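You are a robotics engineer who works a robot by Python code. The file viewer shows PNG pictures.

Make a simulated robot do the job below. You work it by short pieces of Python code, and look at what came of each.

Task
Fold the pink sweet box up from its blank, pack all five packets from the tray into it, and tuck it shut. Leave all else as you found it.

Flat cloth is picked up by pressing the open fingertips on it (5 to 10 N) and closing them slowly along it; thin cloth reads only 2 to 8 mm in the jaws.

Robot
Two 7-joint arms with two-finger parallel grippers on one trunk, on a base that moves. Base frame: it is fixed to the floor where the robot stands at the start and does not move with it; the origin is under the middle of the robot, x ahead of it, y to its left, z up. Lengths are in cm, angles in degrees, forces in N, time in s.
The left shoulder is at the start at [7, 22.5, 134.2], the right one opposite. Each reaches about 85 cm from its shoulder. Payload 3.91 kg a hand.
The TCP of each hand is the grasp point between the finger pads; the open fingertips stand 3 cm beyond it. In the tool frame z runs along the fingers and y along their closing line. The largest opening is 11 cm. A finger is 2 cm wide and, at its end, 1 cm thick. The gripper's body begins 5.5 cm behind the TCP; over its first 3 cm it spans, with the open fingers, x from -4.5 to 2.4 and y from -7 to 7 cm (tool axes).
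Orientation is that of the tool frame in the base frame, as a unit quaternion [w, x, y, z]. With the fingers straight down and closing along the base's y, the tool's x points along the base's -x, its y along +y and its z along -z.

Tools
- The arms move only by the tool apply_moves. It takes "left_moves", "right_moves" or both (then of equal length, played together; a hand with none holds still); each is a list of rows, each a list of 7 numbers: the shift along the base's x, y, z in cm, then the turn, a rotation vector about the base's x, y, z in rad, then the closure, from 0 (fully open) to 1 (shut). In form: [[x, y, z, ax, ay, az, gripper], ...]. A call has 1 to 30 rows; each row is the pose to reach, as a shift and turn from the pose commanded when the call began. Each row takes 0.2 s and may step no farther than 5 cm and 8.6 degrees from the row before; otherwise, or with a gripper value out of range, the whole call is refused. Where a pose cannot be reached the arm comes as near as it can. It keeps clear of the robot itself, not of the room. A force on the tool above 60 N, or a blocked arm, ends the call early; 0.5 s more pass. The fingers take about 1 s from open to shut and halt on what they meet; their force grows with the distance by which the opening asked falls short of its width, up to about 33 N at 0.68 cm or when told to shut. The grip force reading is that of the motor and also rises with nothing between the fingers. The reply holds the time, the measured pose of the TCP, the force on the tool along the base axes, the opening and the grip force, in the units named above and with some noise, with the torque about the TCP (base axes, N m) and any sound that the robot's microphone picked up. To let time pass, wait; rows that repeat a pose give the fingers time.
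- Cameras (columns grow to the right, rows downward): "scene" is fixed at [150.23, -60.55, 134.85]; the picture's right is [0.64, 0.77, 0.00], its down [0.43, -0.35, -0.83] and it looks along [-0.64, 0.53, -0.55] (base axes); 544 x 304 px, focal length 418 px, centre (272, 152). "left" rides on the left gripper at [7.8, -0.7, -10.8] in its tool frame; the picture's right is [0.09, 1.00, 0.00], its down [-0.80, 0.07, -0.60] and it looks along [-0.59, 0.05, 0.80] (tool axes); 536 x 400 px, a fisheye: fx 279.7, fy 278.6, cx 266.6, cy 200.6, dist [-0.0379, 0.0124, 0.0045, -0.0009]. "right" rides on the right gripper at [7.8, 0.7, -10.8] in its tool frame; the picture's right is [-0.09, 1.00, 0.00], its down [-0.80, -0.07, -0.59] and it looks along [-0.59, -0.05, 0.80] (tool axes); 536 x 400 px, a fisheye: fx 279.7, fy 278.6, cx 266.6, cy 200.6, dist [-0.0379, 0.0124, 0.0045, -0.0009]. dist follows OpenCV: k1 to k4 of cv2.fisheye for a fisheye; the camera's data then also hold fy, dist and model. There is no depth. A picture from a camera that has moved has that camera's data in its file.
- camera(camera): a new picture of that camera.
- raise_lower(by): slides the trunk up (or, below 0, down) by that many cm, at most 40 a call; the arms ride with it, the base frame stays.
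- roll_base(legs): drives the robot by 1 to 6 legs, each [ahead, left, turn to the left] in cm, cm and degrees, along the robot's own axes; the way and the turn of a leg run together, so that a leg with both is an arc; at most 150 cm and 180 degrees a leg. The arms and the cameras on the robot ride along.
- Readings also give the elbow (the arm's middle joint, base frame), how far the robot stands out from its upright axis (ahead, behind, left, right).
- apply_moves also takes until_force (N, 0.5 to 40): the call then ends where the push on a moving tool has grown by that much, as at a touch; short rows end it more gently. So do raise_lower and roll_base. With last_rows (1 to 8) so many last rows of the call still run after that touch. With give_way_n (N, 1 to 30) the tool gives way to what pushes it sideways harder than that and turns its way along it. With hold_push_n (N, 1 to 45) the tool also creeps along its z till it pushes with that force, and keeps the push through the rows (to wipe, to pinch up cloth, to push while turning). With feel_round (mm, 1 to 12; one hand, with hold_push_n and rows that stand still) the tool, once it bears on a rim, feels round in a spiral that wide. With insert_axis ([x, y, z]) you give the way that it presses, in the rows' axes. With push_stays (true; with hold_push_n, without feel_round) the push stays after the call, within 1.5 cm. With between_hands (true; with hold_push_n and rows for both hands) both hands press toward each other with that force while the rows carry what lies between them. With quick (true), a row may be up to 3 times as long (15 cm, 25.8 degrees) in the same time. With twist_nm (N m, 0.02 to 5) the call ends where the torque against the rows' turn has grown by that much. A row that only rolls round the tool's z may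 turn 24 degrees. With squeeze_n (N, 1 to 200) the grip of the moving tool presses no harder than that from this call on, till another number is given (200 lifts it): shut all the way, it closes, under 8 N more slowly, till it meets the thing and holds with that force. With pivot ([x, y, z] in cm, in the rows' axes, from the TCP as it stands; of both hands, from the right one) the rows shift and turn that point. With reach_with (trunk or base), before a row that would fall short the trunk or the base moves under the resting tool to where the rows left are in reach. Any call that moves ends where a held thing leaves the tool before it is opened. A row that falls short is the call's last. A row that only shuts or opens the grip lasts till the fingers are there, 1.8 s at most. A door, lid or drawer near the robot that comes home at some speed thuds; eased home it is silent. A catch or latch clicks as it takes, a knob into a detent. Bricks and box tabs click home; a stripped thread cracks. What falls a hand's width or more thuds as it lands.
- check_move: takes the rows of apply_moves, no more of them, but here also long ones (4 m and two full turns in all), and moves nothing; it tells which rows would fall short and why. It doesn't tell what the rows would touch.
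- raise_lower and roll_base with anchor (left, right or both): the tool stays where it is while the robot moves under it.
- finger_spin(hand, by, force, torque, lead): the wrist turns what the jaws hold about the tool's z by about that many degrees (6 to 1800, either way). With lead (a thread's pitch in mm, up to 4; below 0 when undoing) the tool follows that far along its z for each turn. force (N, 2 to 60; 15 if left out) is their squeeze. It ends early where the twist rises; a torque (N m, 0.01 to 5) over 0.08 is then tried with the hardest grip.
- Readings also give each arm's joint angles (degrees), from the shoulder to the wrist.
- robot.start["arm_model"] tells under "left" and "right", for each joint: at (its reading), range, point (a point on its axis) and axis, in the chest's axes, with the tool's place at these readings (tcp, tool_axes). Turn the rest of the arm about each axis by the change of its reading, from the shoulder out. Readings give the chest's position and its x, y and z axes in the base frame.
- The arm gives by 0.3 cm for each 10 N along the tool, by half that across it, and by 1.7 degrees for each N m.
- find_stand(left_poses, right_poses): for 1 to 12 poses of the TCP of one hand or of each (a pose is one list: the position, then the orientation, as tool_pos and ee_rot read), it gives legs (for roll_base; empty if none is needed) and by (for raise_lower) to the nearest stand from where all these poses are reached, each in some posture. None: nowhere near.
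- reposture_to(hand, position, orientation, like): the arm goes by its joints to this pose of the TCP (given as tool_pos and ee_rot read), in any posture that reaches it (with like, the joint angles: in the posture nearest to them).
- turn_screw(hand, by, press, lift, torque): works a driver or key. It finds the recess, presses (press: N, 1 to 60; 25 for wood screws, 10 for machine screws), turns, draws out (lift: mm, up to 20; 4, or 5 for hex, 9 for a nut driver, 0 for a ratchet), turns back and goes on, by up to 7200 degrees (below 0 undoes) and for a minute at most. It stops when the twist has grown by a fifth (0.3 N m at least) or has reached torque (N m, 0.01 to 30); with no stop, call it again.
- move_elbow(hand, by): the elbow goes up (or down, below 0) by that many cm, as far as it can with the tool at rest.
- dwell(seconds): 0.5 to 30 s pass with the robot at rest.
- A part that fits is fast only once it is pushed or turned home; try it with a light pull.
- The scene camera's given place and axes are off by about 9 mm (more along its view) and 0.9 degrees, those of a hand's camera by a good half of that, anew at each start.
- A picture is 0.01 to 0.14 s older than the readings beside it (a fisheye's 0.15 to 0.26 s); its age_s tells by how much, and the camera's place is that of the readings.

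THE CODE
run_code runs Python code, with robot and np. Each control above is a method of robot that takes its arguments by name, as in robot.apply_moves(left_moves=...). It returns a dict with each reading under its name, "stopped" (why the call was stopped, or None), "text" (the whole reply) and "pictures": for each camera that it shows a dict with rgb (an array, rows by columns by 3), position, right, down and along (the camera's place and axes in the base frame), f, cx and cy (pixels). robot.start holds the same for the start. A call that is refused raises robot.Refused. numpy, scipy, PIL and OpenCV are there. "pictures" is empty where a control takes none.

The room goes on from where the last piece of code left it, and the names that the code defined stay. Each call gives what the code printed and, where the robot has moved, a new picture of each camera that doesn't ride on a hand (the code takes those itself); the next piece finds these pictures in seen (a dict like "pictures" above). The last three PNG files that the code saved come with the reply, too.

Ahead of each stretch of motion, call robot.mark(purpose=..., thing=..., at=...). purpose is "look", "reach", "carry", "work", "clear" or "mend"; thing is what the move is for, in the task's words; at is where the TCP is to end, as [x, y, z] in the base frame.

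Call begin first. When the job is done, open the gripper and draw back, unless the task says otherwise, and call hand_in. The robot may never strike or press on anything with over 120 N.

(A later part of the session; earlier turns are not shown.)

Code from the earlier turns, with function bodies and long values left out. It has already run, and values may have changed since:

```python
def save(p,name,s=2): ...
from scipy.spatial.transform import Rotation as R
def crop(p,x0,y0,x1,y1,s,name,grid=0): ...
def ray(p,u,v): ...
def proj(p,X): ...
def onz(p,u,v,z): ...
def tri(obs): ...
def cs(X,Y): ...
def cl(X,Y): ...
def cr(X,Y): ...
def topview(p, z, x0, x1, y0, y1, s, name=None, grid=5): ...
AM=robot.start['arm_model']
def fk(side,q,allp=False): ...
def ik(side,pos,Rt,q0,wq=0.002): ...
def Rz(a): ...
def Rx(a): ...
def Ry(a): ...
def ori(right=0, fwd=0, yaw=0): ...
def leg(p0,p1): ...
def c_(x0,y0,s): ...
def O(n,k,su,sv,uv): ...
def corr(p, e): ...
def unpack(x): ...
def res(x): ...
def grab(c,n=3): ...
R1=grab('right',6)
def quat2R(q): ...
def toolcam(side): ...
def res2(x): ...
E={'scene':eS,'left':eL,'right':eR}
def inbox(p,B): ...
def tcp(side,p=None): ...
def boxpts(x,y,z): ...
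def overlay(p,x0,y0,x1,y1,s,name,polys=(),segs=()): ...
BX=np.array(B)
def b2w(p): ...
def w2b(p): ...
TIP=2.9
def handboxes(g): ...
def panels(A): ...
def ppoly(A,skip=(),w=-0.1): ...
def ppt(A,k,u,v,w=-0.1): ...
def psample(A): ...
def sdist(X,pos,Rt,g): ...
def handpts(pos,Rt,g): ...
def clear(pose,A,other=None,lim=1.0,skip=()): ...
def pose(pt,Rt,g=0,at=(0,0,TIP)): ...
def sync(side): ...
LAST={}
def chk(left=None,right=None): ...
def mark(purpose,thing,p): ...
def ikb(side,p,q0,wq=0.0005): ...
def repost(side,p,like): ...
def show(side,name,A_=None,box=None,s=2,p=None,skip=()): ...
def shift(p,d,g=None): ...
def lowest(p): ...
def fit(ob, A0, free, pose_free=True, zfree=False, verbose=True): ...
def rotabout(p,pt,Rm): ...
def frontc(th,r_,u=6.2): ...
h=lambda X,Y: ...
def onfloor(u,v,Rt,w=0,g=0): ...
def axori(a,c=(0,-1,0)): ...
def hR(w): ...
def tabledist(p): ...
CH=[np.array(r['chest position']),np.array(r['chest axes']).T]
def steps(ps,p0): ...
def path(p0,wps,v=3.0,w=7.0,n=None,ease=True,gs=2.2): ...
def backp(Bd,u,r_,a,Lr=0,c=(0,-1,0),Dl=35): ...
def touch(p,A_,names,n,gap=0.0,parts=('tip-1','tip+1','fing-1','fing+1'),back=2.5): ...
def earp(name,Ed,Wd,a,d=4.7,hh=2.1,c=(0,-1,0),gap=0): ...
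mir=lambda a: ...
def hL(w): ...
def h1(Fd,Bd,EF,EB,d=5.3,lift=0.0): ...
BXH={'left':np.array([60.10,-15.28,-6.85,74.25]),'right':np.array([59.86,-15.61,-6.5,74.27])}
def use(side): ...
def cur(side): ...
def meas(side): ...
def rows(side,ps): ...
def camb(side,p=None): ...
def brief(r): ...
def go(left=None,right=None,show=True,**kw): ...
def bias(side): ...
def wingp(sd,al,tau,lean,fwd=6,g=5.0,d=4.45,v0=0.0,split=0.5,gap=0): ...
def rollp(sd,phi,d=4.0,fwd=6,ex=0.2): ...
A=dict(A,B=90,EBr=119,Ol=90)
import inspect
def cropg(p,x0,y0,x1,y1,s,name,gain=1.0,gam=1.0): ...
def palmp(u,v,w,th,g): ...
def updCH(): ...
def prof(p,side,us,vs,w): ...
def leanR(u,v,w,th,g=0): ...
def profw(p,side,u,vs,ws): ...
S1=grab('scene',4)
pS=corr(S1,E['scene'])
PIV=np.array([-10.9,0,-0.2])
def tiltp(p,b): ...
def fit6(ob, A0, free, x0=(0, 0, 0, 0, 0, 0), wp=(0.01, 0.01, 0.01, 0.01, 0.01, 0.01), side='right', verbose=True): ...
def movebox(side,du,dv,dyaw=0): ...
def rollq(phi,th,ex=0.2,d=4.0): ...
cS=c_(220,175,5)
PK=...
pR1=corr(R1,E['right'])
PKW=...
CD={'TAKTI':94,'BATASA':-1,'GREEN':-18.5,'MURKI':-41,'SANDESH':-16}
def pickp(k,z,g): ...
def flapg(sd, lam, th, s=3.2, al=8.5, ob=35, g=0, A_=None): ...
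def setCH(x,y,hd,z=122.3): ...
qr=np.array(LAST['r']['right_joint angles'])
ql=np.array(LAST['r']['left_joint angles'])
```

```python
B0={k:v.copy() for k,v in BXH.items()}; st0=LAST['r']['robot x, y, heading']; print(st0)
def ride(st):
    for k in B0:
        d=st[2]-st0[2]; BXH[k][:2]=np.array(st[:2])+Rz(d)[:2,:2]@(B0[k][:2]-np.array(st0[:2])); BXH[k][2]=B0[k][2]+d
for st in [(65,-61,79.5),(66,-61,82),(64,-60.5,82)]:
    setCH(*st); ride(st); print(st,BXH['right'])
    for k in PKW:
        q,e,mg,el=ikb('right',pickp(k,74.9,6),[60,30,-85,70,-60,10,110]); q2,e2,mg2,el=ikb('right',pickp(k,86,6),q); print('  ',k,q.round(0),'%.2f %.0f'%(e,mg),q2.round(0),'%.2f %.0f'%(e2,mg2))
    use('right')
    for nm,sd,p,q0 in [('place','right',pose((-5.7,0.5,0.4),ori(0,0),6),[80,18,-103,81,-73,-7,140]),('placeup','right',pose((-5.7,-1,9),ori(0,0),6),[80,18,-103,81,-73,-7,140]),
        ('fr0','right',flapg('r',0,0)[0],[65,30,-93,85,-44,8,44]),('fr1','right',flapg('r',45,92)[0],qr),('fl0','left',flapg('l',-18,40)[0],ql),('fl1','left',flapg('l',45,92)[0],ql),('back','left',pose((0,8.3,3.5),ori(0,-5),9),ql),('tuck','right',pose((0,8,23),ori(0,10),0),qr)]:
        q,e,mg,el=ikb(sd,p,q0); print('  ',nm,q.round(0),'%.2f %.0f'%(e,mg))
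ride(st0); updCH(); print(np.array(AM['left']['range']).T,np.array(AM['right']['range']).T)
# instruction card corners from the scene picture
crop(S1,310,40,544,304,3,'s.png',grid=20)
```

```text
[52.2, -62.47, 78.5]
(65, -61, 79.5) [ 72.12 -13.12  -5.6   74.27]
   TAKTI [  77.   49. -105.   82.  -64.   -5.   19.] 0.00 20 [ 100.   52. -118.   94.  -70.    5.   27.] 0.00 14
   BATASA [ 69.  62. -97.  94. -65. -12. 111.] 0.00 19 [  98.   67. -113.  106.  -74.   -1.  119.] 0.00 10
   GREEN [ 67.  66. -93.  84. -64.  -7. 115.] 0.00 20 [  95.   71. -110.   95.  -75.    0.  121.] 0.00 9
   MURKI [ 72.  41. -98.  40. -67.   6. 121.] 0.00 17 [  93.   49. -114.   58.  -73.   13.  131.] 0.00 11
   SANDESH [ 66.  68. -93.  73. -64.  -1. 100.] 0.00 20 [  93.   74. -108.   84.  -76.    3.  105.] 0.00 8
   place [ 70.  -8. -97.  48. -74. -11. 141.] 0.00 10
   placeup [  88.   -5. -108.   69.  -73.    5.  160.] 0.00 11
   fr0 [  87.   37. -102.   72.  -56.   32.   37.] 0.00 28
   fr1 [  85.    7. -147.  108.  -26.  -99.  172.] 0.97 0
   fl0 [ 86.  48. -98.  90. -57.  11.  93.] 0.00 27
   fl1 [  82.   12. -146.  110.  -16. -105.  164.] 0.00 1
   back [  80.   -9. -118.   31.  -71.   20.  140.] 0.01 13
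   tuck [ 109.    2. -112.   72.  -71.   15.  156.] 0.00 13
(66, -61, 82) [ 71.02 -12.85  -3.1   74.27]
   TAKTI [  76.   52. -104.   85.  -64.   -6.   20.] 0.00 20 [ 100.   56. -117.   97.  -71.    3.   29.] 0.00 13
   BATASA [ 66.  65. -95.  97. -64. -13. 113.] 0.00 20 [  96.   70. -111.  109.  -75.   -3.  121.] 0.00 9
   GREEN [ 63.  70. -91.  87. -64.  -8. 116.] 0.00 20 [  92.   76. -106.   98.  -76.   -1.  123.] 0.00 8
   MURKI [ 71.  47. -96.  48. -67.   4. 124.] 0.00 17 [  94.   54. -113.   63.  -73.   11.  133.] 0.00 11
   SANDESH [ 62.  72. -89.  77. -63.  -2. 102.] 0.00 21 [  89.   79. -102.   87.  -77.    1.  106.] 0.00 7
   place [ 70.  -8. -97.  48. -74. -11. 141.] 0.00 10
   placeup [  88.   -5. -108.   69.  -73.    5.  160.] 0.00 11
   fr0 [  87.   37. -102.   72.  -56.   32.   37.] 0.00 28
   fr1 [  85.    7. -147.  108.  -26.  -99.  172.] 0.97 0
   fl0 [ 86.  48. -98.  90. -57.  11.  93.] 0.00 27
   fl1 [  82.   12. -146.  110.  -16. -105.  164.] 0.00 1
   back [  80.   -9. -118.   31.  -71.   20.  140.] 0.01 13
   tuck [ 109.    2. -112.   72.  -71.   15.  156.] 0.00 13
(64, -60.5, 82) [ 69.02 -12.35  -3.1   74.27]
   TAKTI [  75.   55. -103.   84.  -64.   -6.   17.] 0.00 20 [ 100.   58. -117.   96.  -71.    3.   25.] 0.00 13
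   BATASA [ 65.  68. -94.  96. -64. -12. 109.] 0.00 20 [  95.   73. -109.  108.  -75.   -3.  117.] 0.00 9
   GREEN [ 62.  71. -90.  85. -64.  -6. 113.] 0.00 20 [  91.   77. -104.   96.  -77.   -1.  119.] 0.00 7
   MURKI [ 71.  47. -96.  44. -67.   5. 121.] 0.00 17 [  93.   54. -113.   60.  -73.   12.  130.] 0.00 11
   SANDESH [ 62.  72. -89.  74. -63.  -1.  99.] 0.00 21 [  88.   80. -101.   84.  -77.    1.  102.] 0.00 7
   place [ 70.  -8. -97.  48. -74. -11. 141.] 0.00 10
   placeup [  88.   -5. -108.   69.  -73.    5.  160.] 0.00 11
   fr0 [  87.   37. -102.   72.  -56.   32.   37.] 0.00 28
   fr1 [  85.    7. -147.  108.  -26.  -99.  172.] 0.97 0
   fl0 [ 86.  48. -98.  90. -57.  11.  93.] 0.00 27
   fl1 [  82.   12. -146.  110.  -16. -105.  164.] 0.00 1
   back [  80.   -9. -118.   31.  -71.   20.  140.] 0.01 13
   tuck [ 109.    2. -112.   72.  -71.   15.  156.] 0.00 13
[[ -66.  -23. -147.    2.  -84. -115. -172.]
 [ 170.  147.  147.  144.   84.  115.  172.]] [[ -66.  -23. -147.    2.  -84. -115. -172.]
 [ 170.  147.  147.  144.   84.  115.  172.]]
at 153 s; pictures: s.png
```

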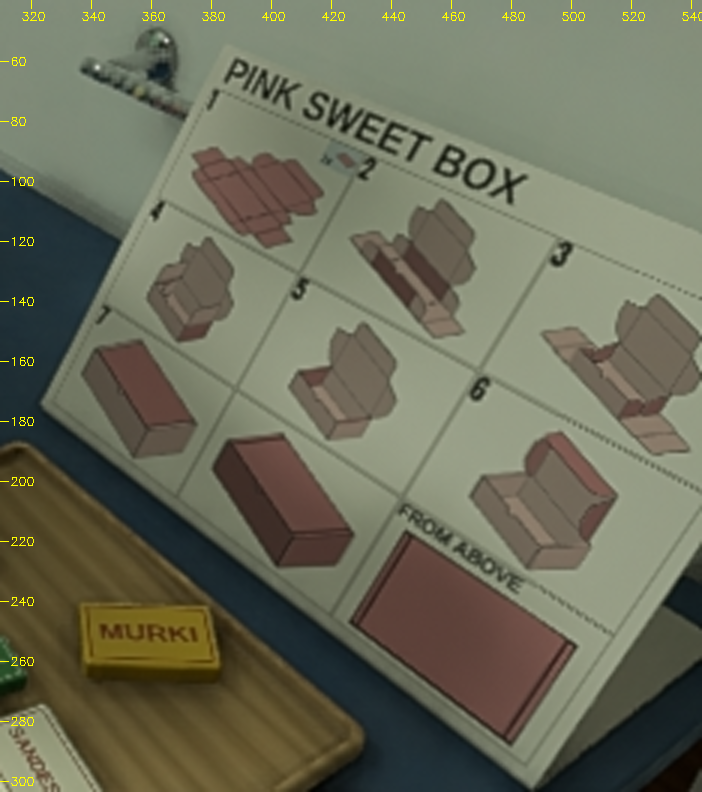

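```python
ml=meas('left'); mr=meas('right'); lc=cur('left'); rc=cur('right')
l1=(ml[0],ml[1],0); r1=(mr[0]+[-0.15,0.1,0],mr[1],0.85)
ls=path((lc[0],lc[1],0),[l1],n=2,ease=False)+[shift(l1,(0,0,d)) for d in(0.6,1.4,2.0)]
rs=path(rc,[r1],n=2,ease=False)+[shift(r1,(0,0,d)) for d in(0.6,1.4,2.0)]
ST=(66,-61,82); ride(ST); use('right'); mark('carry','pink sweet box: take it nearer to the tray',r1); ride(st0)
r=go(left=ls,right=rs)
if not r['stopped']:
    relL=meas('left'); relR=meas('right'); cl_,cr_=cur('left'),cur('right')
    st1=r['robot x, y, heading']
    r=robot.roll_base(legs=[leg(st1,ST)]); LAST['r']=r; print(r['stopped'],r['robot x, y, heading']); st0=st1
    ride(r['robot x, y, heading']); updCH()
    print(BXH, meas('left')[0]-relL[0], meas('right')[0]-relR[0]); brief(r)
```

```text
left off [ 0.02 -0.02  0.02] 0.7 deg
  right off [ 0.21 -0.09 -0.04] 0.6 deg
t=155.5 stopped=None
 left tip [-10.46   3.29   3.91] F [ 2.45 -0.31 -2.3 ] T [ 0.09 -0.07 -0.18] gap 0.95 grip 18.2 q [  67   40 -112  109  -21  -67  129]
 right tip [10.66  2.87  3.77] F [-2.68 -0.31 -0.5 ] T [-0.12  0.1   0.19] gap 0.96 grip 5.3 q [  75   37 -120  107  -14  -58  124]
 | left joints allow a turn about the tool's z of: [360.0, -190.0]
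 | right joints allow a turn about the tool's z of: [190.0, -330.0]
None [65.59, -60.77, 81.7]
{'left': array([ 70.85, -13.21,  -3.65,  74.25]), 'right': array([ 70.87, -12.65,  -3.4 ,  74.27])} [ 0.26 -0.06  0.03] [ 0.14 -0.13 -0.01]
t=157.3 stopped=None
 left tip [-10.16   3.19   3.92] F [ 3.64  1.03 -1.2 ] T [ 0.03 -0.03  0.01] gap 0.95 grip 18.3 q [  67   40 -112  109  -22  -67  129]
 right tip [10.91  2.81  3.75] F [-2.22  0.27  0.1 ] T [-0.02  0.08  0.05] gap 0.96 grip 5.7 q [  75   37 -120  107  -14  -58  124]
at 157 s; pictures: scene
```

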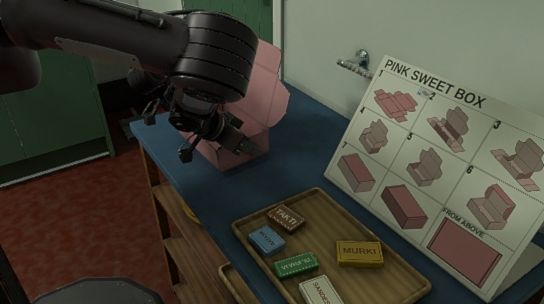

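```python
movebox('left',0.22,-0.08); movebox('right',0.18,-0.1); sync('left'); sync('right')
def ax(p,d,g=None): return (p[0]-d*p[1][:,2],p[1],p[2] if g is None else g)
lc=cur('left'); lc=(lc[0],lc[1],0); rc=cur('right'); rc=(rc[0],rc[1],0.85)
l1=shift(lc,(0,0,-2.05)); r1=shift(rc,(0,0,-2.05))
ls=[shift(lc,(0,0,d)) for d in(-0.7,-1.5,-2.05)]+[shift(l1,(0,0,0),2.6)]*2
rs=[shift(rc,(0,0,d)) for d in(-0.7,-1.5,-2.05)]+[shift(r1,(0,0,0),2.6)]*2
use('left'); LW=ax(flapg('l',-18,40,g=3.5)[0],9)
l2=shift(l1,(0,-3,7),3); l3=pose((-15,-1,19),R.from_rotvec(0.6*R.from_matrix(LW[1]@l1[1].T).as_rotvec()).as_matrix()@l1[1],3.2)
lw=path(ls[-1],[l2,l3,LW],v=3.5,w=7.5)
use('right'); H=pickp('MURKI',82.0,7.4)
r2=shift(r1,(0.3,-3,7),3); r3=pose((26,-1,13),R.from_rotvec(0.5*R.from_matrix(H[1]@r1[1].T).as_rotvec()).as_matrix()@r1[1],5.5)
rw=path(rs[-1],[r2,r3,H],v=4.3,w=7.5)
print(len(lw),len(rw),steps(lw,ls[-1]),steps(rw,rs[-1]))
use('left')
for p in lw: print(p[0]+TIP*p[1][:,2],clear(p,A,lim=1.2))
use('right')
for p in rw: print(b2w(p[0]+TIP*p[1][:,2]),clear(p,A,lim=1.2))
chk(left=ls+lw,right=rs+rw)
```

```text
12 13 (np.float64(3.403100809743172), np.float64(7.293961716440412)) (np.float64(4.053409725440773), np.float64(7.0710244596841205))
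[-10.37   2.75   3.1 ] ['EFl/fing+1 1.1', 'EBl/tip+1 1.1', 'Ol/fing+1 0.8', 'Sl/fing+1 0.8', 'Il/body 1.0']
[-10.37   1.21   6.14] ['Ol/tip+1 0.9', 'Sl/tip+1 0.9', 'Il/tip-1 1.1']
[-10.39   0.34   9.4 ] []
[-11.22   0.03  12.48] []
[-12.32  -0.23  14.51] []
[-13.36  -0.49  16.1 ] []
[-14.29  -0.75  17.55] []
[-15.01  -1.    19.03] []
[-15.48   0.08  20.5 ] []
[-15.85   2.82  21.71] []
[-16.06   5.85  22.6 ] []
[-16.11   7.07  22.9 ] []
[ 81.93 -11.25  77.59] ['EFr/fing+1 0.9', 'EBr/tip+1 0.9', 'Or/tip-1 1.2', 'Sr/fing+1 0.6', 'Ir/fing+1 0.6']
[ 81.95 -13.    81.24] ['Sr/tip+1 0.6', 'Ir/tip+1 0.6']
[ 83.39 -13.7   84.62] []
[ 86.78 -14.1   85.95] []
[ 90.21 -14.51  86.7 ] []
[ 93.81 -14.94  87.16] []
[ 97.77 -15.38  87.24] []
[101.79 -15.6   86.96] []
[105.76 -15.56  86.37] []
[109.65 -15.34  85.47] []
[113.43 -14.99  84.24] []
[117.08 -14.58  82.7 ] []
[118.5 -14.4  82. ] []
every row is in reach
at 157 s; pictures: scene
```

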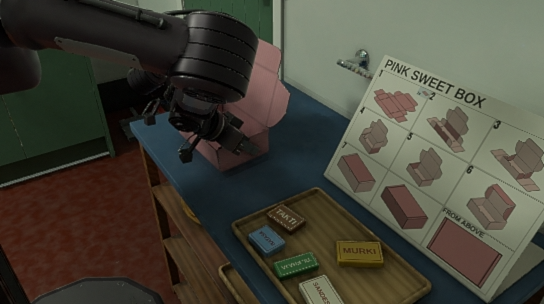

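```python
r=go(left=ls[:4],right=rs[:4],show=False); print(r['stopped'],r['left_finger_gap'],r['right_finger_gap'],r['left_contact_force'],r['right_contact_force'])
if not r['stopped'] and min(r['left_finger_gap'],r['right_finger_gap'])>1.8:
    use('right'); mark('reach','MURKI packet in the tray',H)
    r=go(left=lw,right=rw); updCH()
    pr=grab('right',4); pl=grab('left',4); S3=grab('scene',4)
    cropg(pr,0,0,536,400,2,'r.png',1.2,0.9); show('left','l.png',A,p=pl); crop(S3,100,0,444,304,3,'s.png')
```

```text
None 2.62 2.54 [-0.1, 3.4, 6.6] [-0.7, 1.1, 7.2]
  left off [-0.14 -0.07 -0.04] 0.2 deg
  right off [ 0.09  0.1  -0.1 ] 0.2 deg
t=163.0 stopped=None
 left tip [-16.29   6.81  22.83] F [0.09 0.11 0.1 ] T [-0.01 -0.01  0.01] gap 3.42 grip 0.1 q [ 77  55 -70  96 -77   8  90]
 right tip [47.53  1.21  7.66] F [-0.52  0.37  0.8 ] T [-0.02  0.02  0.01] gap 7.43 grip 0.0 q [ 78  55 -93  60 -75   0 128]
 | left joints allow a turn about the tool's z of: [270.0, -80.0]
 | right joints allow a turn about the tool's z of: [50.0, -320.0]
at 163 s; pictures: scene, r.png, l.png, s.png
```

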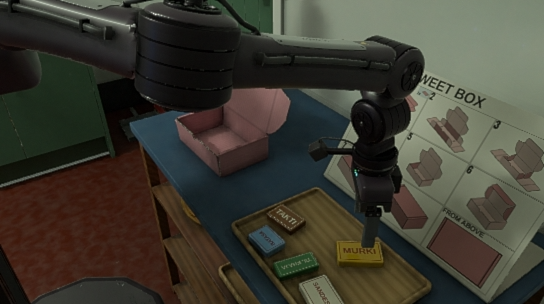

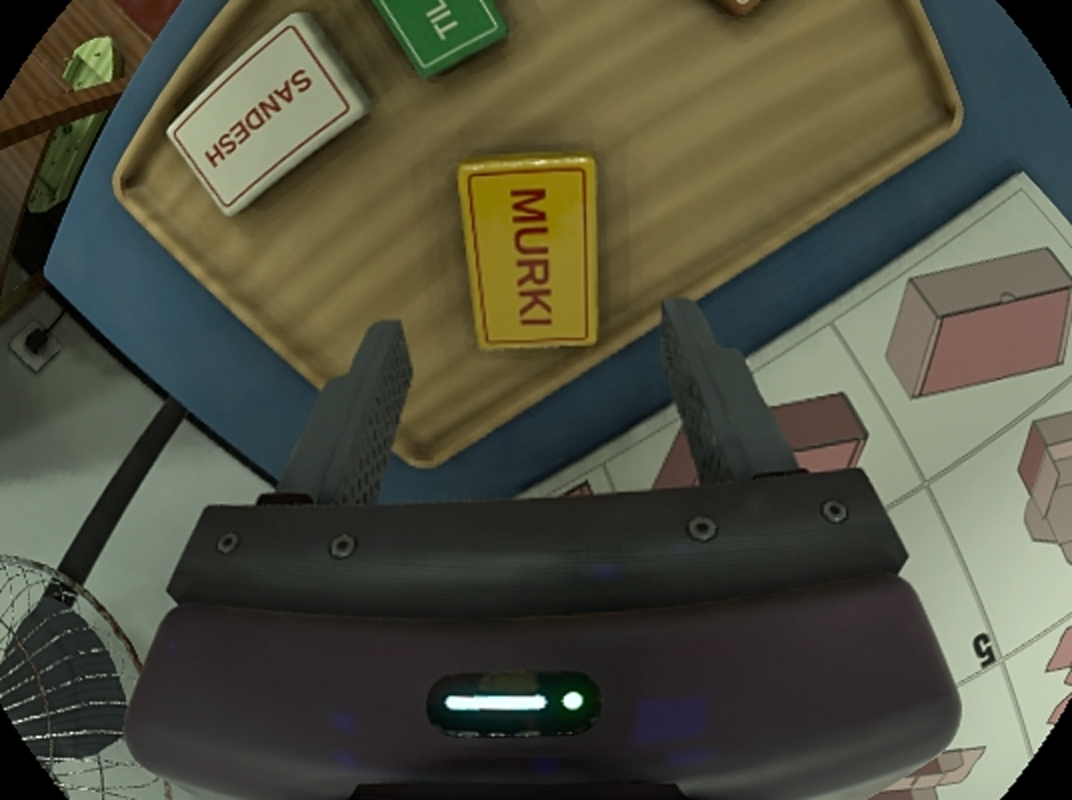

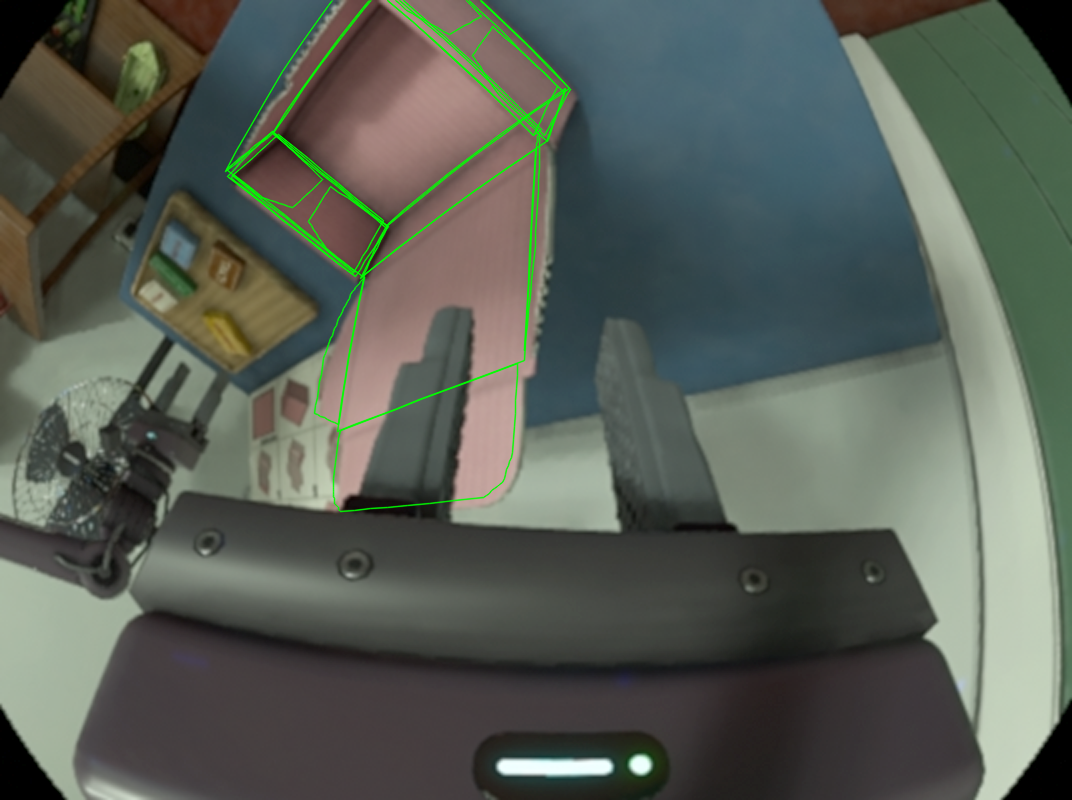

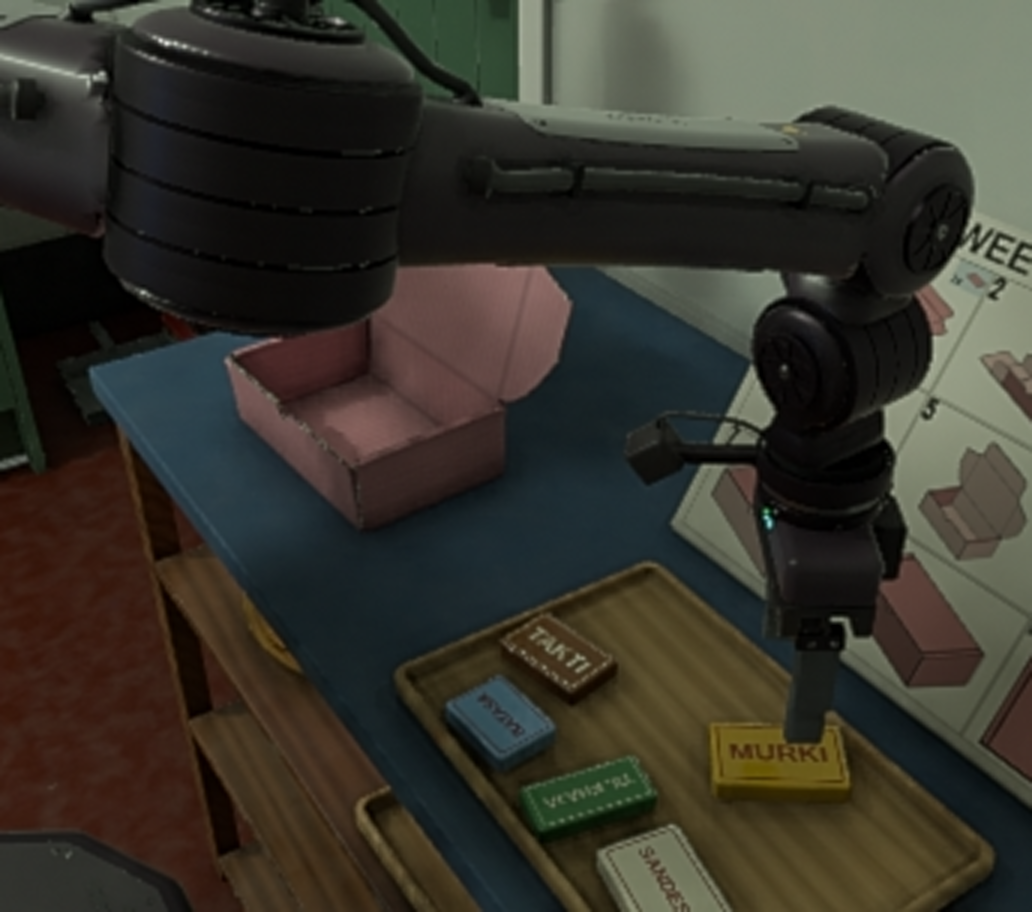

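```python
R2=pr; pR2=corr(R2,E['right']); cR1=c_(55,130,4)
for a,b in[((596,340),(586,168)),((603,419),(468,173)),((795,343),(590,339)),((806,422),(485,342))]: print(tri([(pS,*cS(*a)),(pR2,*h(*b))]))
for a,b in[((250,348),(350,109)),((213,238),(293,27)),((90,345),(226,206)),((42,238),(172,133))]: print(tri([(pR1,*cR1(*a)),(pR2,*h(*b))]))
topview(pR2,76.2,108,130,-32,-6,36,'r.png',2)
cropg(S3,165,85,300,185,7,'s.png',1.5,0.9); cropg(pl,100,0,310,260,4,'l.png',1.3,0.9)
```

```text
(array([114.64, -15.5 ,  75.88]), [array([ 0.3, -0.1]), array([-0.1, -0.7])])
(array([117.64, -18.44,  76.28]), [array([ 0.2, -0. ]), array([-0.1, -0.4])])
(array([119.53, -10.14,  76.03]), [array([-0.,  0.]), array([0., 0.])])
(array([122.43, -13.3 ,  76.52]), [array([-0.1,  0.1]), array([0.1, 0.3])])
(array([118.58, -23.33,  76.28]), [array([0.2, 0. ]), array([-0.4,  0.1])])
(array([117.36, -27.07,  76.34]), [array([-0.3, -0. ]), array([ 0.6, -0.1])])
(array([124.68, -25.22,  76.48]), [array([-0.5,  0. ]), array([ 0.9, -0.3])])
(array([123.58, -29.12,  76.44]), [array([-0.5,  0.1]), array([ 0.8, -0.3])])
at 163 s; pictures: r.png, s.png, l.png
```

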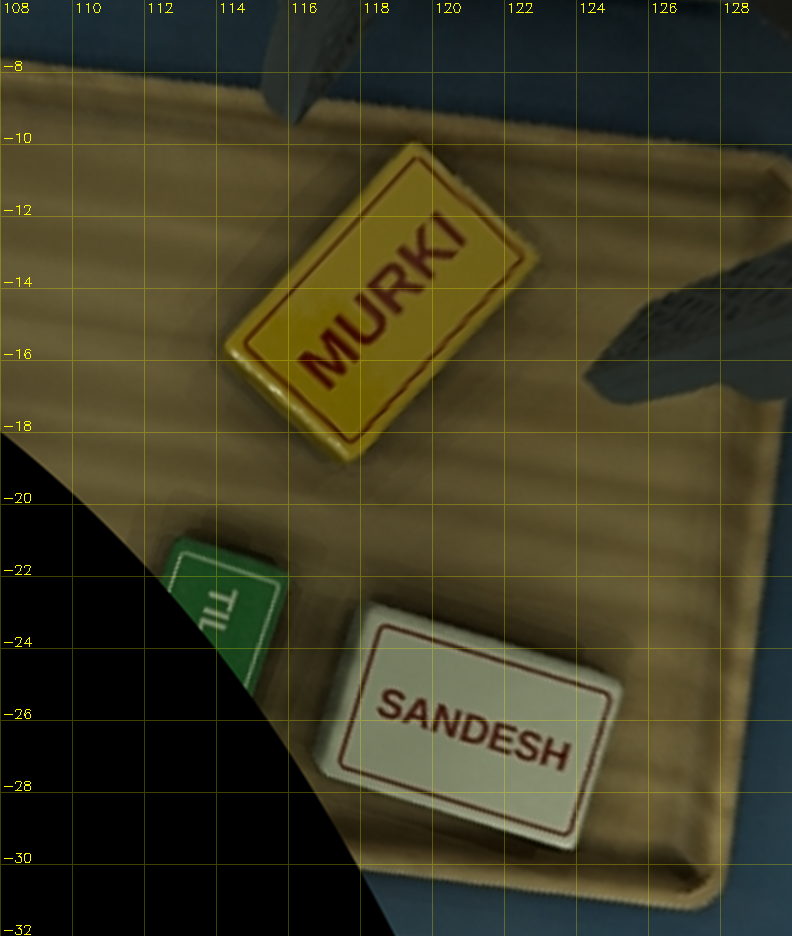

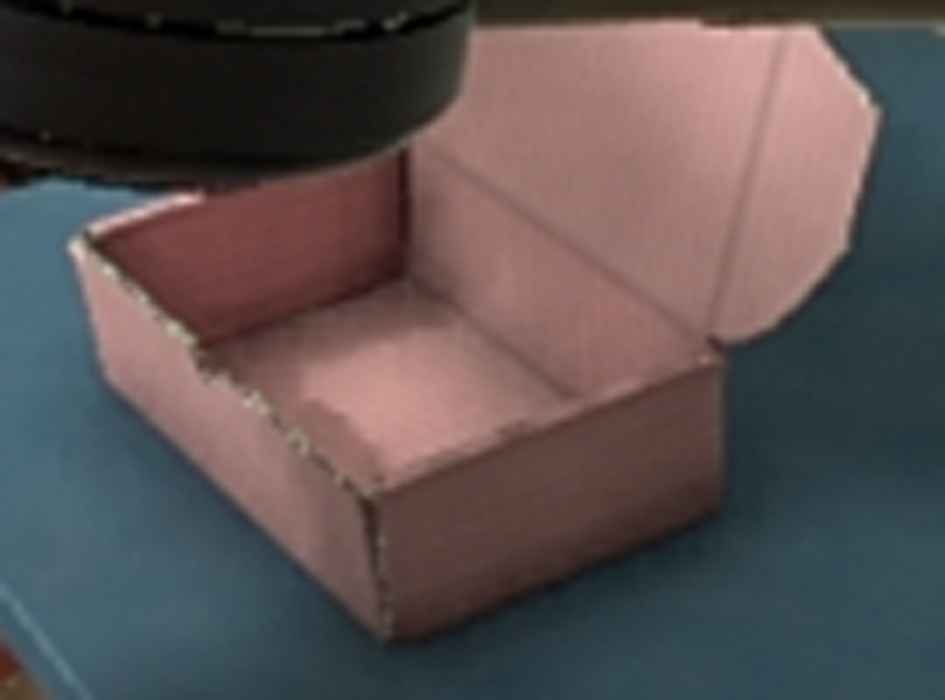

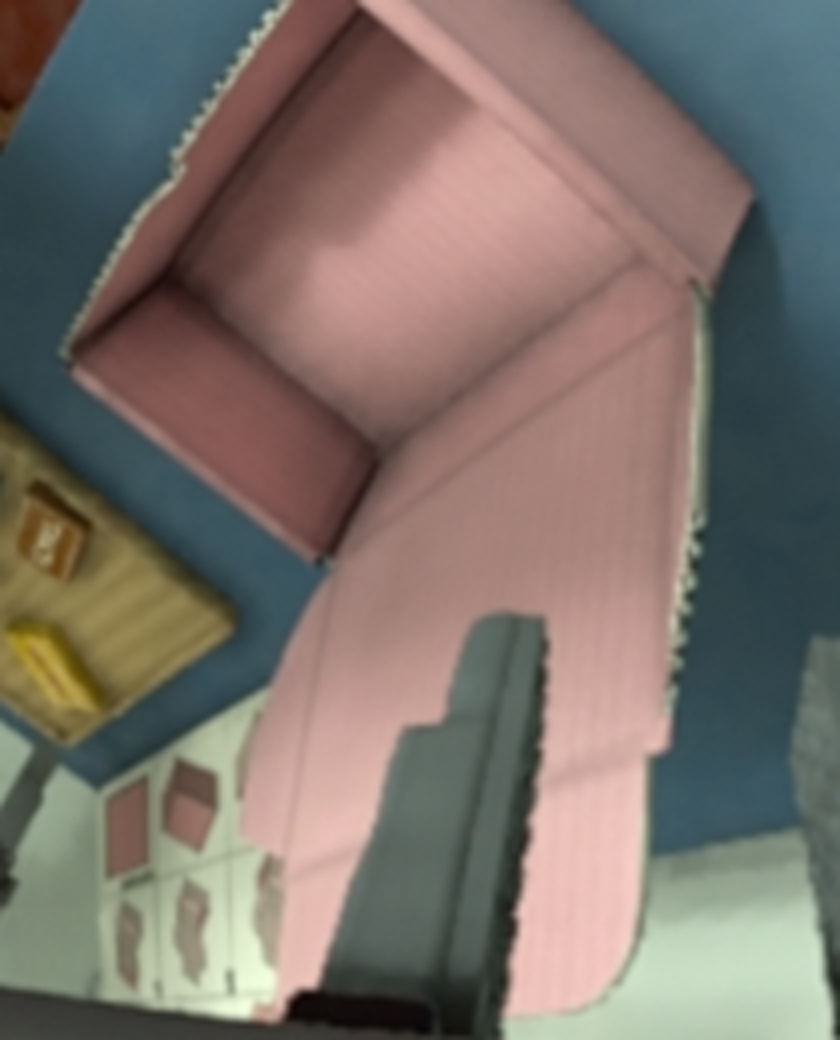

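```python
cl=c_(100,0,4); cs=c_(165,85,7)
obL=[('left',pl,'Ol',-10.8,6.8,cl(756,197),-0.2),('left',pl,'Ol',-17.1,6.8,cl(712,290),-0.2),('left',pl,'base',10.05,-6.58,cl(168,277)),('left',pl,'base',10.05,6.58,cl(378,455)),
('left',pl,'F',10.5,-12.95,cl(65,355),-0.1),('left',pl,'Sr',17.1,6.45,cl(315,563),-0.2),('left',pl,'L',-9.7,25.75,cl(668,750),-0.1),('left',pl,'L',9.7,25.75,cl(283,878)),('left',pl,'Dr',15.1,23.36,cl(240,836))]
obS=[('scene',S3,'Or',10.8,-6.8,cs(388,643),-0.2),('scene',S3,'Or',10.8,6.8,cs(722,512),-0.2),('scene',S3,'Or',17.1,-6.8,cs(385,497),-0.2),('scene',S3,'Or',17.1,6.8,cs(724,358),-0.2),('scene',S3,'Ol',-10.8,-6.8,cs(103,380),-0.2),('scene',S3,'Ol',-17.1,-6.8,cs(68,245),-0.2),('scene',S3,'base',-10.05,6.58,cs(408,272)),('scene',S3,'Dr',15.12,18.64,cs(850,245)),('scene',S3,'Dr',15.1,23.36,cs(880,108))]
x,Aq=fit6(obL,A,['F','B','L'],wp=(0.01,0.01,20,20,20,0.01),side='left')
x2,Aq2=fit6(obS,A,['L'],wp=(0.01,0.01,20,20,20,0.01),side='right')
for sd,xx in(('left',x),('right',x2)):
    use(sd); print(b2w(PIV+Rz(xx[5])@(-PIV)+xx[:3]),BX[2]+xx[5],BX)
```

```text
pose [ 0.12  0.88  0.    0.   -0.   -0.33] {'F': 86.3, 'B': 78.6, 'L': -3.6}
[[0.6, 0.1], [-0.4, 0.6], [-1.2, -1.8], [2.8, 0.5], [-0.2, 0.2], [-0.6, 0.0], [-0.2, -0.4], [0.5, -0.7], [0.2, 0.5]]
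pose [ 0.16 -0.36  0.    0.   -0.    1.53] {'L': -11.9}
[[1.5, 1.0], [0.2, -0.7], [-0.2, -0.4], [-0.4, -0.2], [-1.0, -0.2], [0.8, -1.5], [-0.3, 0.6], [-0.4, 0.5], [0.3, 0.7]]
[ 71.24 -12.5   74.25] -3.976079511642914 [ 71.07 -13.31  -3.65  74.25]
[ 71.2  -12.83  74.27] -1.8675210113592426 [ 71.05 -12.76  -3.4   74.27]
at 163 s; pictures: none, as the robot has not moved
```

```python
for sd in BXH: BXH[sd][:3]=[71.2,-12.6,-3.4]
A.update({'F':86,'B':84,'L':-11})
PKW['MURKI']=(118.55,-14.3,46.7,7.8,4.7); CD['MURKI']=-43.3
PKW['SANDESH']=(121.05,-26.2,-16,7.3,4.7); CD['SANDESH']=-16
def slerp(Ra,Rb,t): return R.from_rotvec(t*R.from_matrix(Rb@Ra.T).as_rotvec()).as_matrix()@Ra
def tipof(p): return p[0]+TIP*p[1][:,2]
def pick(k,g,z=74.95,sq=15):
    q0=cur('right'); G=pickp(k,z,g); ps=path(q0,[shift(G,(0,0,3)),G],v=2.6)
    mark('reach',k+' packet in the tray',G)
    r=go(right=ps+[shift(G,(0,0,0),0)],squeeze_n=sq)
    return r,shift(G,(0,0,0),0)
def carrypath(G,P,hi=10.5):
    a=tipof(G); b=tipof(P)
    w=[pose(a+[-0.2,0,3.0],G[1],0),pose([a[0]*0.75+b[0]*0.25,a[1]*0.7+b[1]*0.3,hi-1.5],slerp(G[1],P[1],0.25),0),pose([max(14,b[0]+7),b[1]-0.5,hi+0.3],slerp(G[1],P[1],0.8),0),
       pose([min(b[0]+1.5,6.5),b[1]-0.2,hi-1.2],P[1],0),pose([b[0],b[1],6.0],P[1],0)]
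    return path(G,w,v=4.4,w=7.8)[:-1]+path(shift(w[-1],(0,0,0.9)),[P],v=2.2)
r,G=pick('MURKI',6.8)
pr=grab('right',2); cropg(pr,0,0,536,400,2,'r.png',1.2,0.9)
P=pose((0.8,0.6,0.5),ori(0,0),0); cp=carrypath(G,P); print(len(cp),steps(cp,G))
Lm=meas('left'); use('right')
for p in cp: print(tipof(p),clear(p,A,Lm,lim=1.5))
chk(right=cp)
```

```text
right off [-0.22  0.21  0.02] 0.1 deg
t=166.3 stopped=None
 left tip [-16.33   6.31  22.86] F [-0.34  0.58  0.2 ] T [ 0.   -0.02  0.02] gap 3.42 grip 0.1 q [ 77  55 -70  96 -77   8  90]
 right tip [47.15  1.3   0.49] F [0.49 0.23 0.3 ] T [-0.05  0.04 -0.01] gap 4.87 grip 15.5 q [ 70  49 -93  50 -67   1 127]
 | right joints allow a turn about the tool's z of: [50.0, -320.0]
18 (np.float64(4.180030235489958), np.float64(4.5121096777756815))
[47.31  1.11  2.35] []
[45.41  1.09  5.81] []
[41.62  1.05  7.55] []
[37.59  0.99  8.65] []
[33.46  0.9   9.33] []
[29.32  0.71  9.86] []
[25.17  0.49 10.29] []
[21.01  0.28 10.59] []
[16.83  0.13 10.76] []
[12.65  0.11 10.78] []
[ 8.48  0.17 10.53] []
[4.35 0.3  9.93] []
[1.27 0.51 7.6 ] []
[0.8  0.6  6.23] []
[0.8  0.6  4.54] []
[0.8  0.6  2.86] []
[0.8  0.6  1.17] ['base/tip-1 1.2', 'table 1.4']
[0.8 0.6 0.5] ['base/tip-1 0.5', 'table 0.7']
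every row is in reach
at 166 s; pictures: scene, r.png
```

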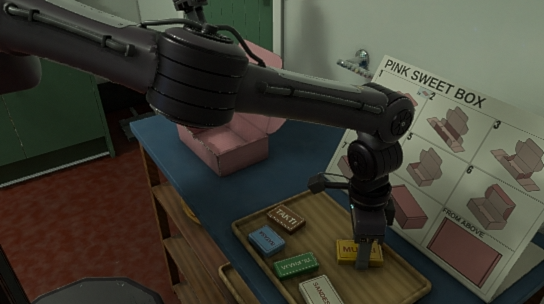

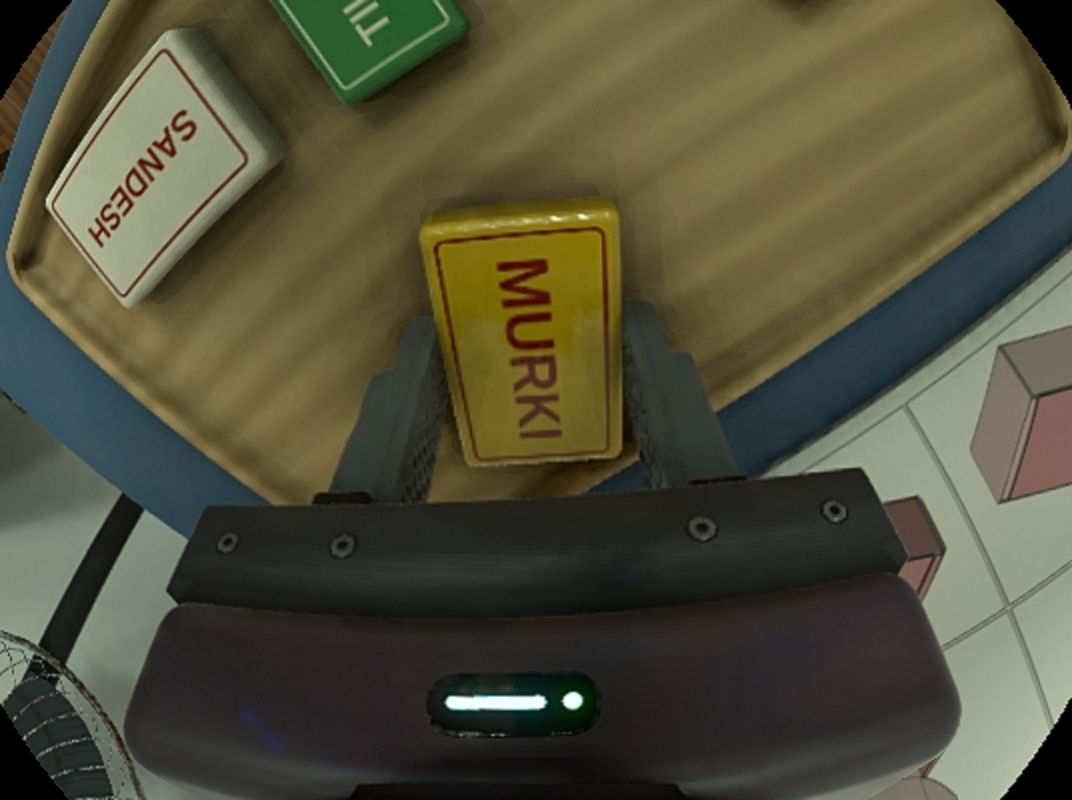

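```python
R3=pr
mark('carry','MURKI packet into the pink sweet box',P)
r=go(right=cp)
pr=grab('right',3); show('right','r.png',A,p=pr,skip=('L','T','Dl','Dr','EFl','EFr','EBl','EBr'))
```

```text
right off [-0.16  0.01 -0.11] 0.2 deg
t=170.3 stopped=None
 left tip [-16.47   6.15  22.87] F [ 0.32 -0.28 -0.4 ] T [-0.01 -0.01  0.01] gap 3.42 grip 0.1 q [ 77  55 -70  96 -77   8  90]
 right tip [0.51 0.71 0.46] F [ 0.99  0.26 -0.1 ] T [0.03 0.04 0.04] gap 4.86 grip 14.7 q [  79    4 -111   66  -66   -2  150]
 | right joints allow a turn about the tool's z of: [30.0, -340.0]
at 170 s; pictures: scene, r.png
```

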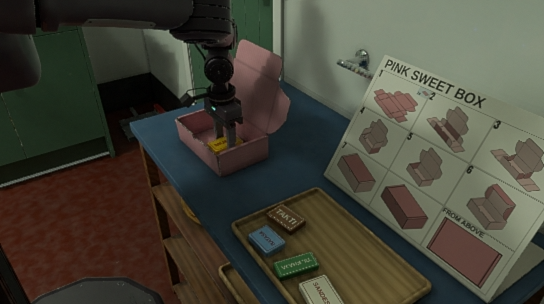

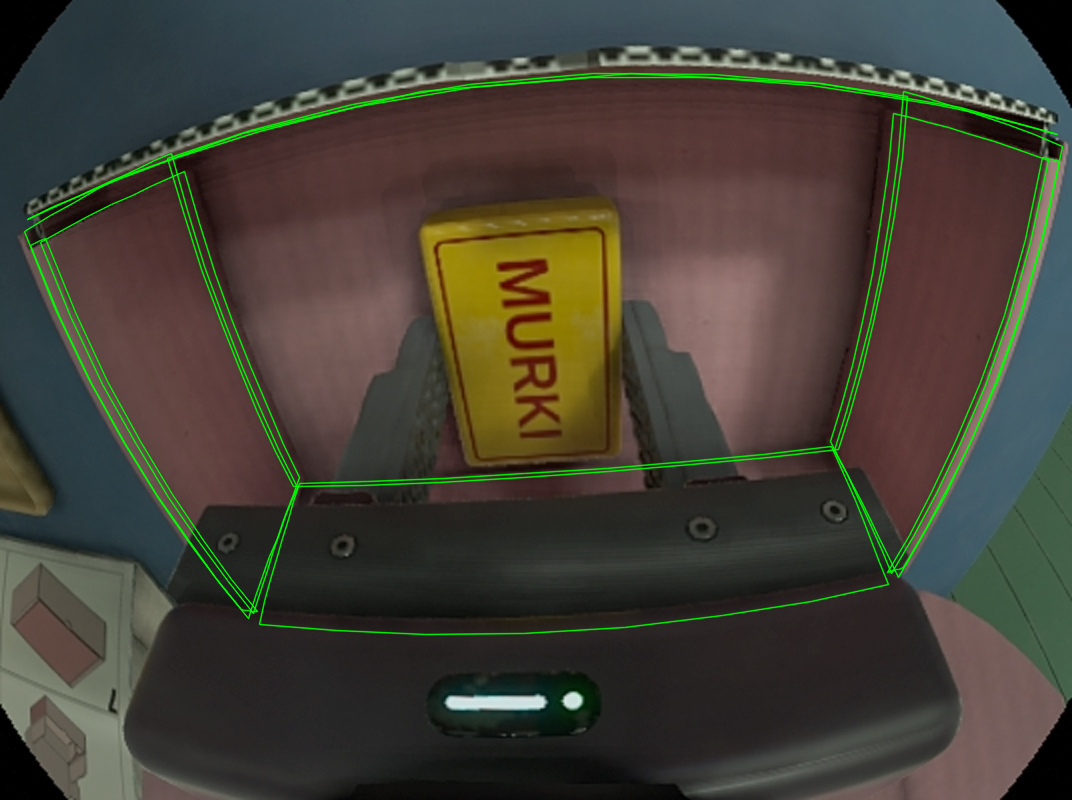

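```python
def leave(P,g,k2,g2,z2=79.5,hi=9.5):
    P1=shift(P,(0,0,-0.12),g); b=tipof(P1); H=pickp(k2,z2,g2); a=tipof(H)
    w=[pose(b+[0,0,3.5],P[1],g),pose([min(b[0]+2,6.5),b[1]-0.8,hi-0.8],P[1],g),pose([max(15,b[0]+8),b[1]*0.6+a[1]*0.4-1,hi+0.3],slerp(P[1],H[1],0.3),(g+g2)/2),pose([a[0]-5,a[1]*0.85+b[1]*0.15,a[2]+2.2],slerp(P[1],H[1],0.85),g2),H]
    return [shift(P,(0,0,-0.12),0),P1],path(P1,w,v=4.4,w=8.0),H
op,lp,H=leave(P,6.1,'TAKTI',5.7)
for p in lp: print(tipof(p),clear(p,A,Lm,lim=1.2))
print(steps(lp,op[-1])); chk(right=op+lp)
mark('clear','MURKI packet',lp[2])
r=go(right=op[1:]+op[1:],show=False); print(r['stopped'],r['right_finger_gap'])
if not r['stopped'] and r['right_finger_gap']>5.6:
    mark('reach','TAKTI packet in the tray',H)
    r=go(right=lp)
    pr=grab('right',3); R4=pr; pR4=corr(pr,E['right']); topview(pR4,76.3,96,120,-32,-12,40,'r.png',2); cropg(pr,0,0,536,400,2,'r2.png',1.2,0.9)
```

```text
[0.8  0.6  2.09] []
[1.29 0.38 6.31] []
[ 4.06 -0.52  9.  ] []
[ 7.72 -1.23  9.47] []
[10.65 -1.7   9.67] []
[13.34 -2.08  9.78] []
[15.84 -2.37  9.79] []
[17.88 -2.58  9.68] []
[19.58 -2.72  9.47] []
[21.1  -2.84  9.16] []
[22.6  -2.96  8.76] []
[24.21 -3.09  8.29] []
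[26.07 -3.27  7.74] []
[28.35 -3.54  7.03] []
[31.07 -3.93  5.78] []
[32.2  -4.1   5.23] []
(np.float64(4.247383083388254), np.float64(7.78977638276989))
every row is in reach
None 6.15
  right off [-0.09  0.09  0.14] 0.2 deg
t=175.4 stopped=None
 left tip [-16.37   6.24  22.89] F [-0.28  1.29 -0.8 ] T [-0.01 -0.    0.02] gap 3.42 grip 0.2 q [ 78  55 -70  96 -78   8  90]
 right tip [32.21 -3.88  5.3 ] F [-0.26 -0.62 -0.2 ] T [ 0.   -0.01  0.  ] gap 5.77 grip 0.0 q [  95   53 -124   94  -60    1   28]
 | right joints allow a turn about the tool's z of: [150.0, -210.0]
at 175 s; pictures: scene, r.png, r2.png
```

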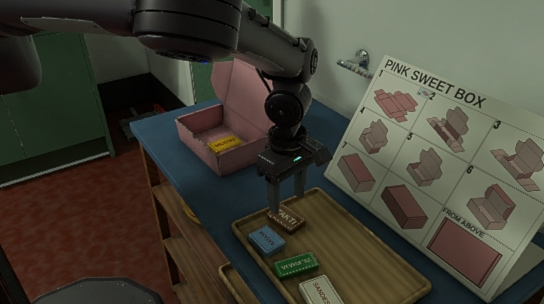

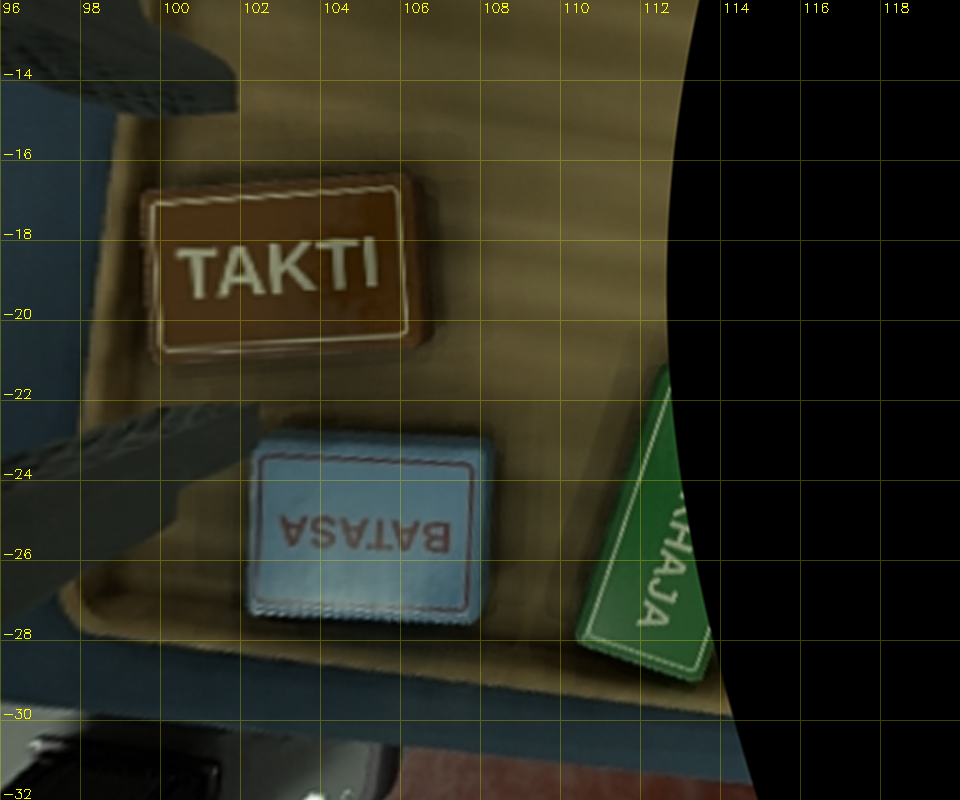

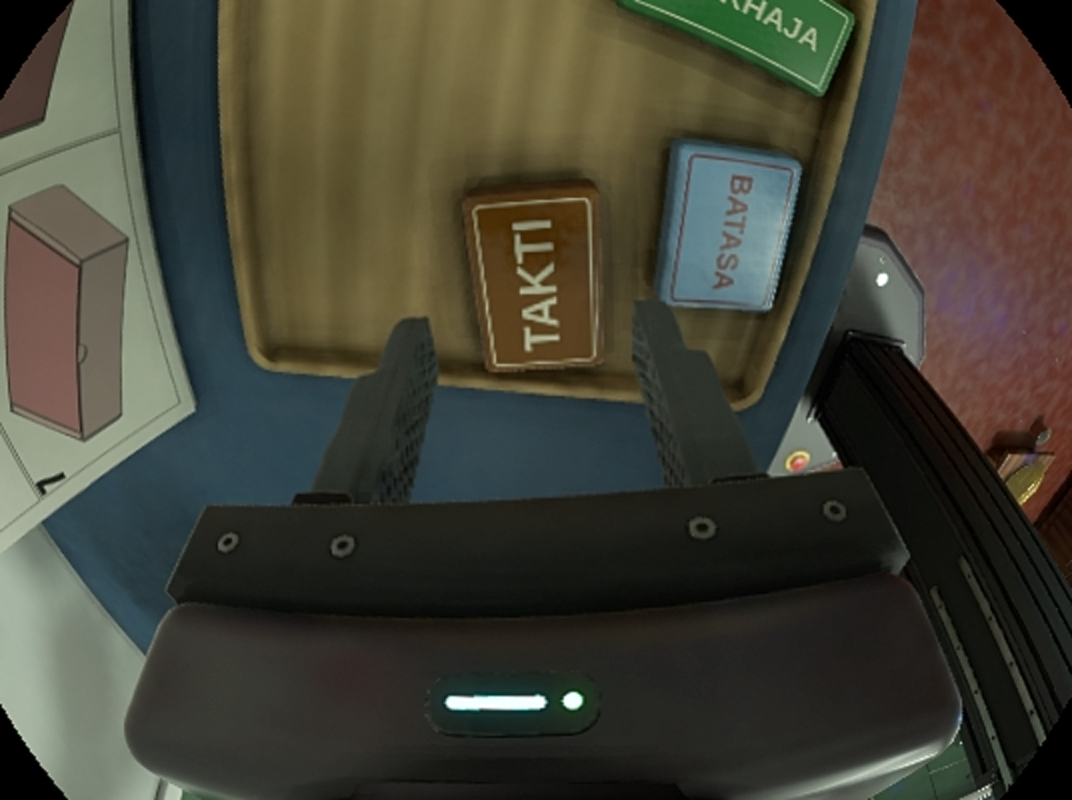

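```python
PKW['TAKTI']=(103.05,-18.72,4,6.6,4.3); PKW['BATASA']=(105.1,-25.35,-2,5.75,4.3); CD['BATASA']=-2; PKW['GREEN']=(113.15,-25.1,71.8,7.3,3.2); CD['GREEN']=-18.2
def pick(k,g,z=74.95,sq=15):
    q0=cur('right'); G=pickp(k,z,g); ps=path(q0,[shift(G,(0,0,2.5)),G],v=2.2)
    mark('reach',k+' packet in the tray',G)
    r=go(right=ps+[shift(G,(0,0,0),0)],squeeze_n=sq)
    return r,shift(G,(0,0,0),0)
r,G=pick('TAKTI',5.7)
if not r['stopped'] and abs(r['right_finger_gap']-4.35)<0.4:
    P=pose((-5.5,0.2,0.45),ori(0,0),0); cp=carrypath(G,P); print(len(cp),steps(cp,G))
    Lm=meas('left'); use('right')
    bad=[(tipof(p),clear(p,A,Lm,lim=0.8,skip=('base',))) for p in cp]
    for b in bad: print(b)
    chk(right=cp)
```

```text
right off [-0.16 -0.05  0.15] 0.1 deg
t=178.6 stopped=None
 left tip [-16.35   6.23  22.87] F [-0.15 -0.81 -0.2 ] T [ 0.   -0.01  0.  ] gap 3.42 grip 0.1 q [ 78  55 -70  96 -78   8  90]
 right tip [31.95 -4.19  0.84] F [0.18 0.41 0.4 ] T [-0.02 -0.02  0.01] gap 4.44 grip 12.6 q [  89   51 -124   90  -55   -1   27]
 | right joints allow a turn about the tool's z of: [150.0, -210.0]
22 (np.float64(4.162654445799769), np.float64(7.379760864168735))
(array([32.1 , -4.22,  2.34]), [])
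(array([30.3 , -4.03,  5.85]), [])
(array([27.32, -3.63,  7.46]), [])
(array([24.64, -3.23,  8.44]), [])
(array([22.46, -2.83,  9.08]), [])
(array([21.01, -2.42,  9.51]), [])
(array([19.94, -2.01,  9.87]), [])
(array([19.08, -1.61, 10.16]), [])
(array([18.27, -1.23, 10.4 ]), [])
(array([17.37, -0.87, 10.6 ]), [])
(array([16.18, -0.55, 10.73]), [])
(array([14.27, -0.32, 10.8 ]), [])
(array([10.51, -0.21, 10.73]), [])
(array([ 6.35, -0.17, 10.54]), [])
(array([ 2.2 , -0.13, 10.25]), [])
(array([-1.93, -0.07,  9.77]), [])
(array([-5.01,  0.11,  7.59]), [])
(array([-5.5 ,  0.2 ,  6.22]), [])
(array([-5.5 ,  0.2 ,  4.52]), [])
(array([-5.5 ,  0.2 ,  2.83]), [])
(array([-5.5 ,  0.2 ,  1.13]), [])
(array([-5.5 ,  0.2 ,  0.45]), ['table 0.6'])
every row is in reach
at 179 s; pictures: scene
```

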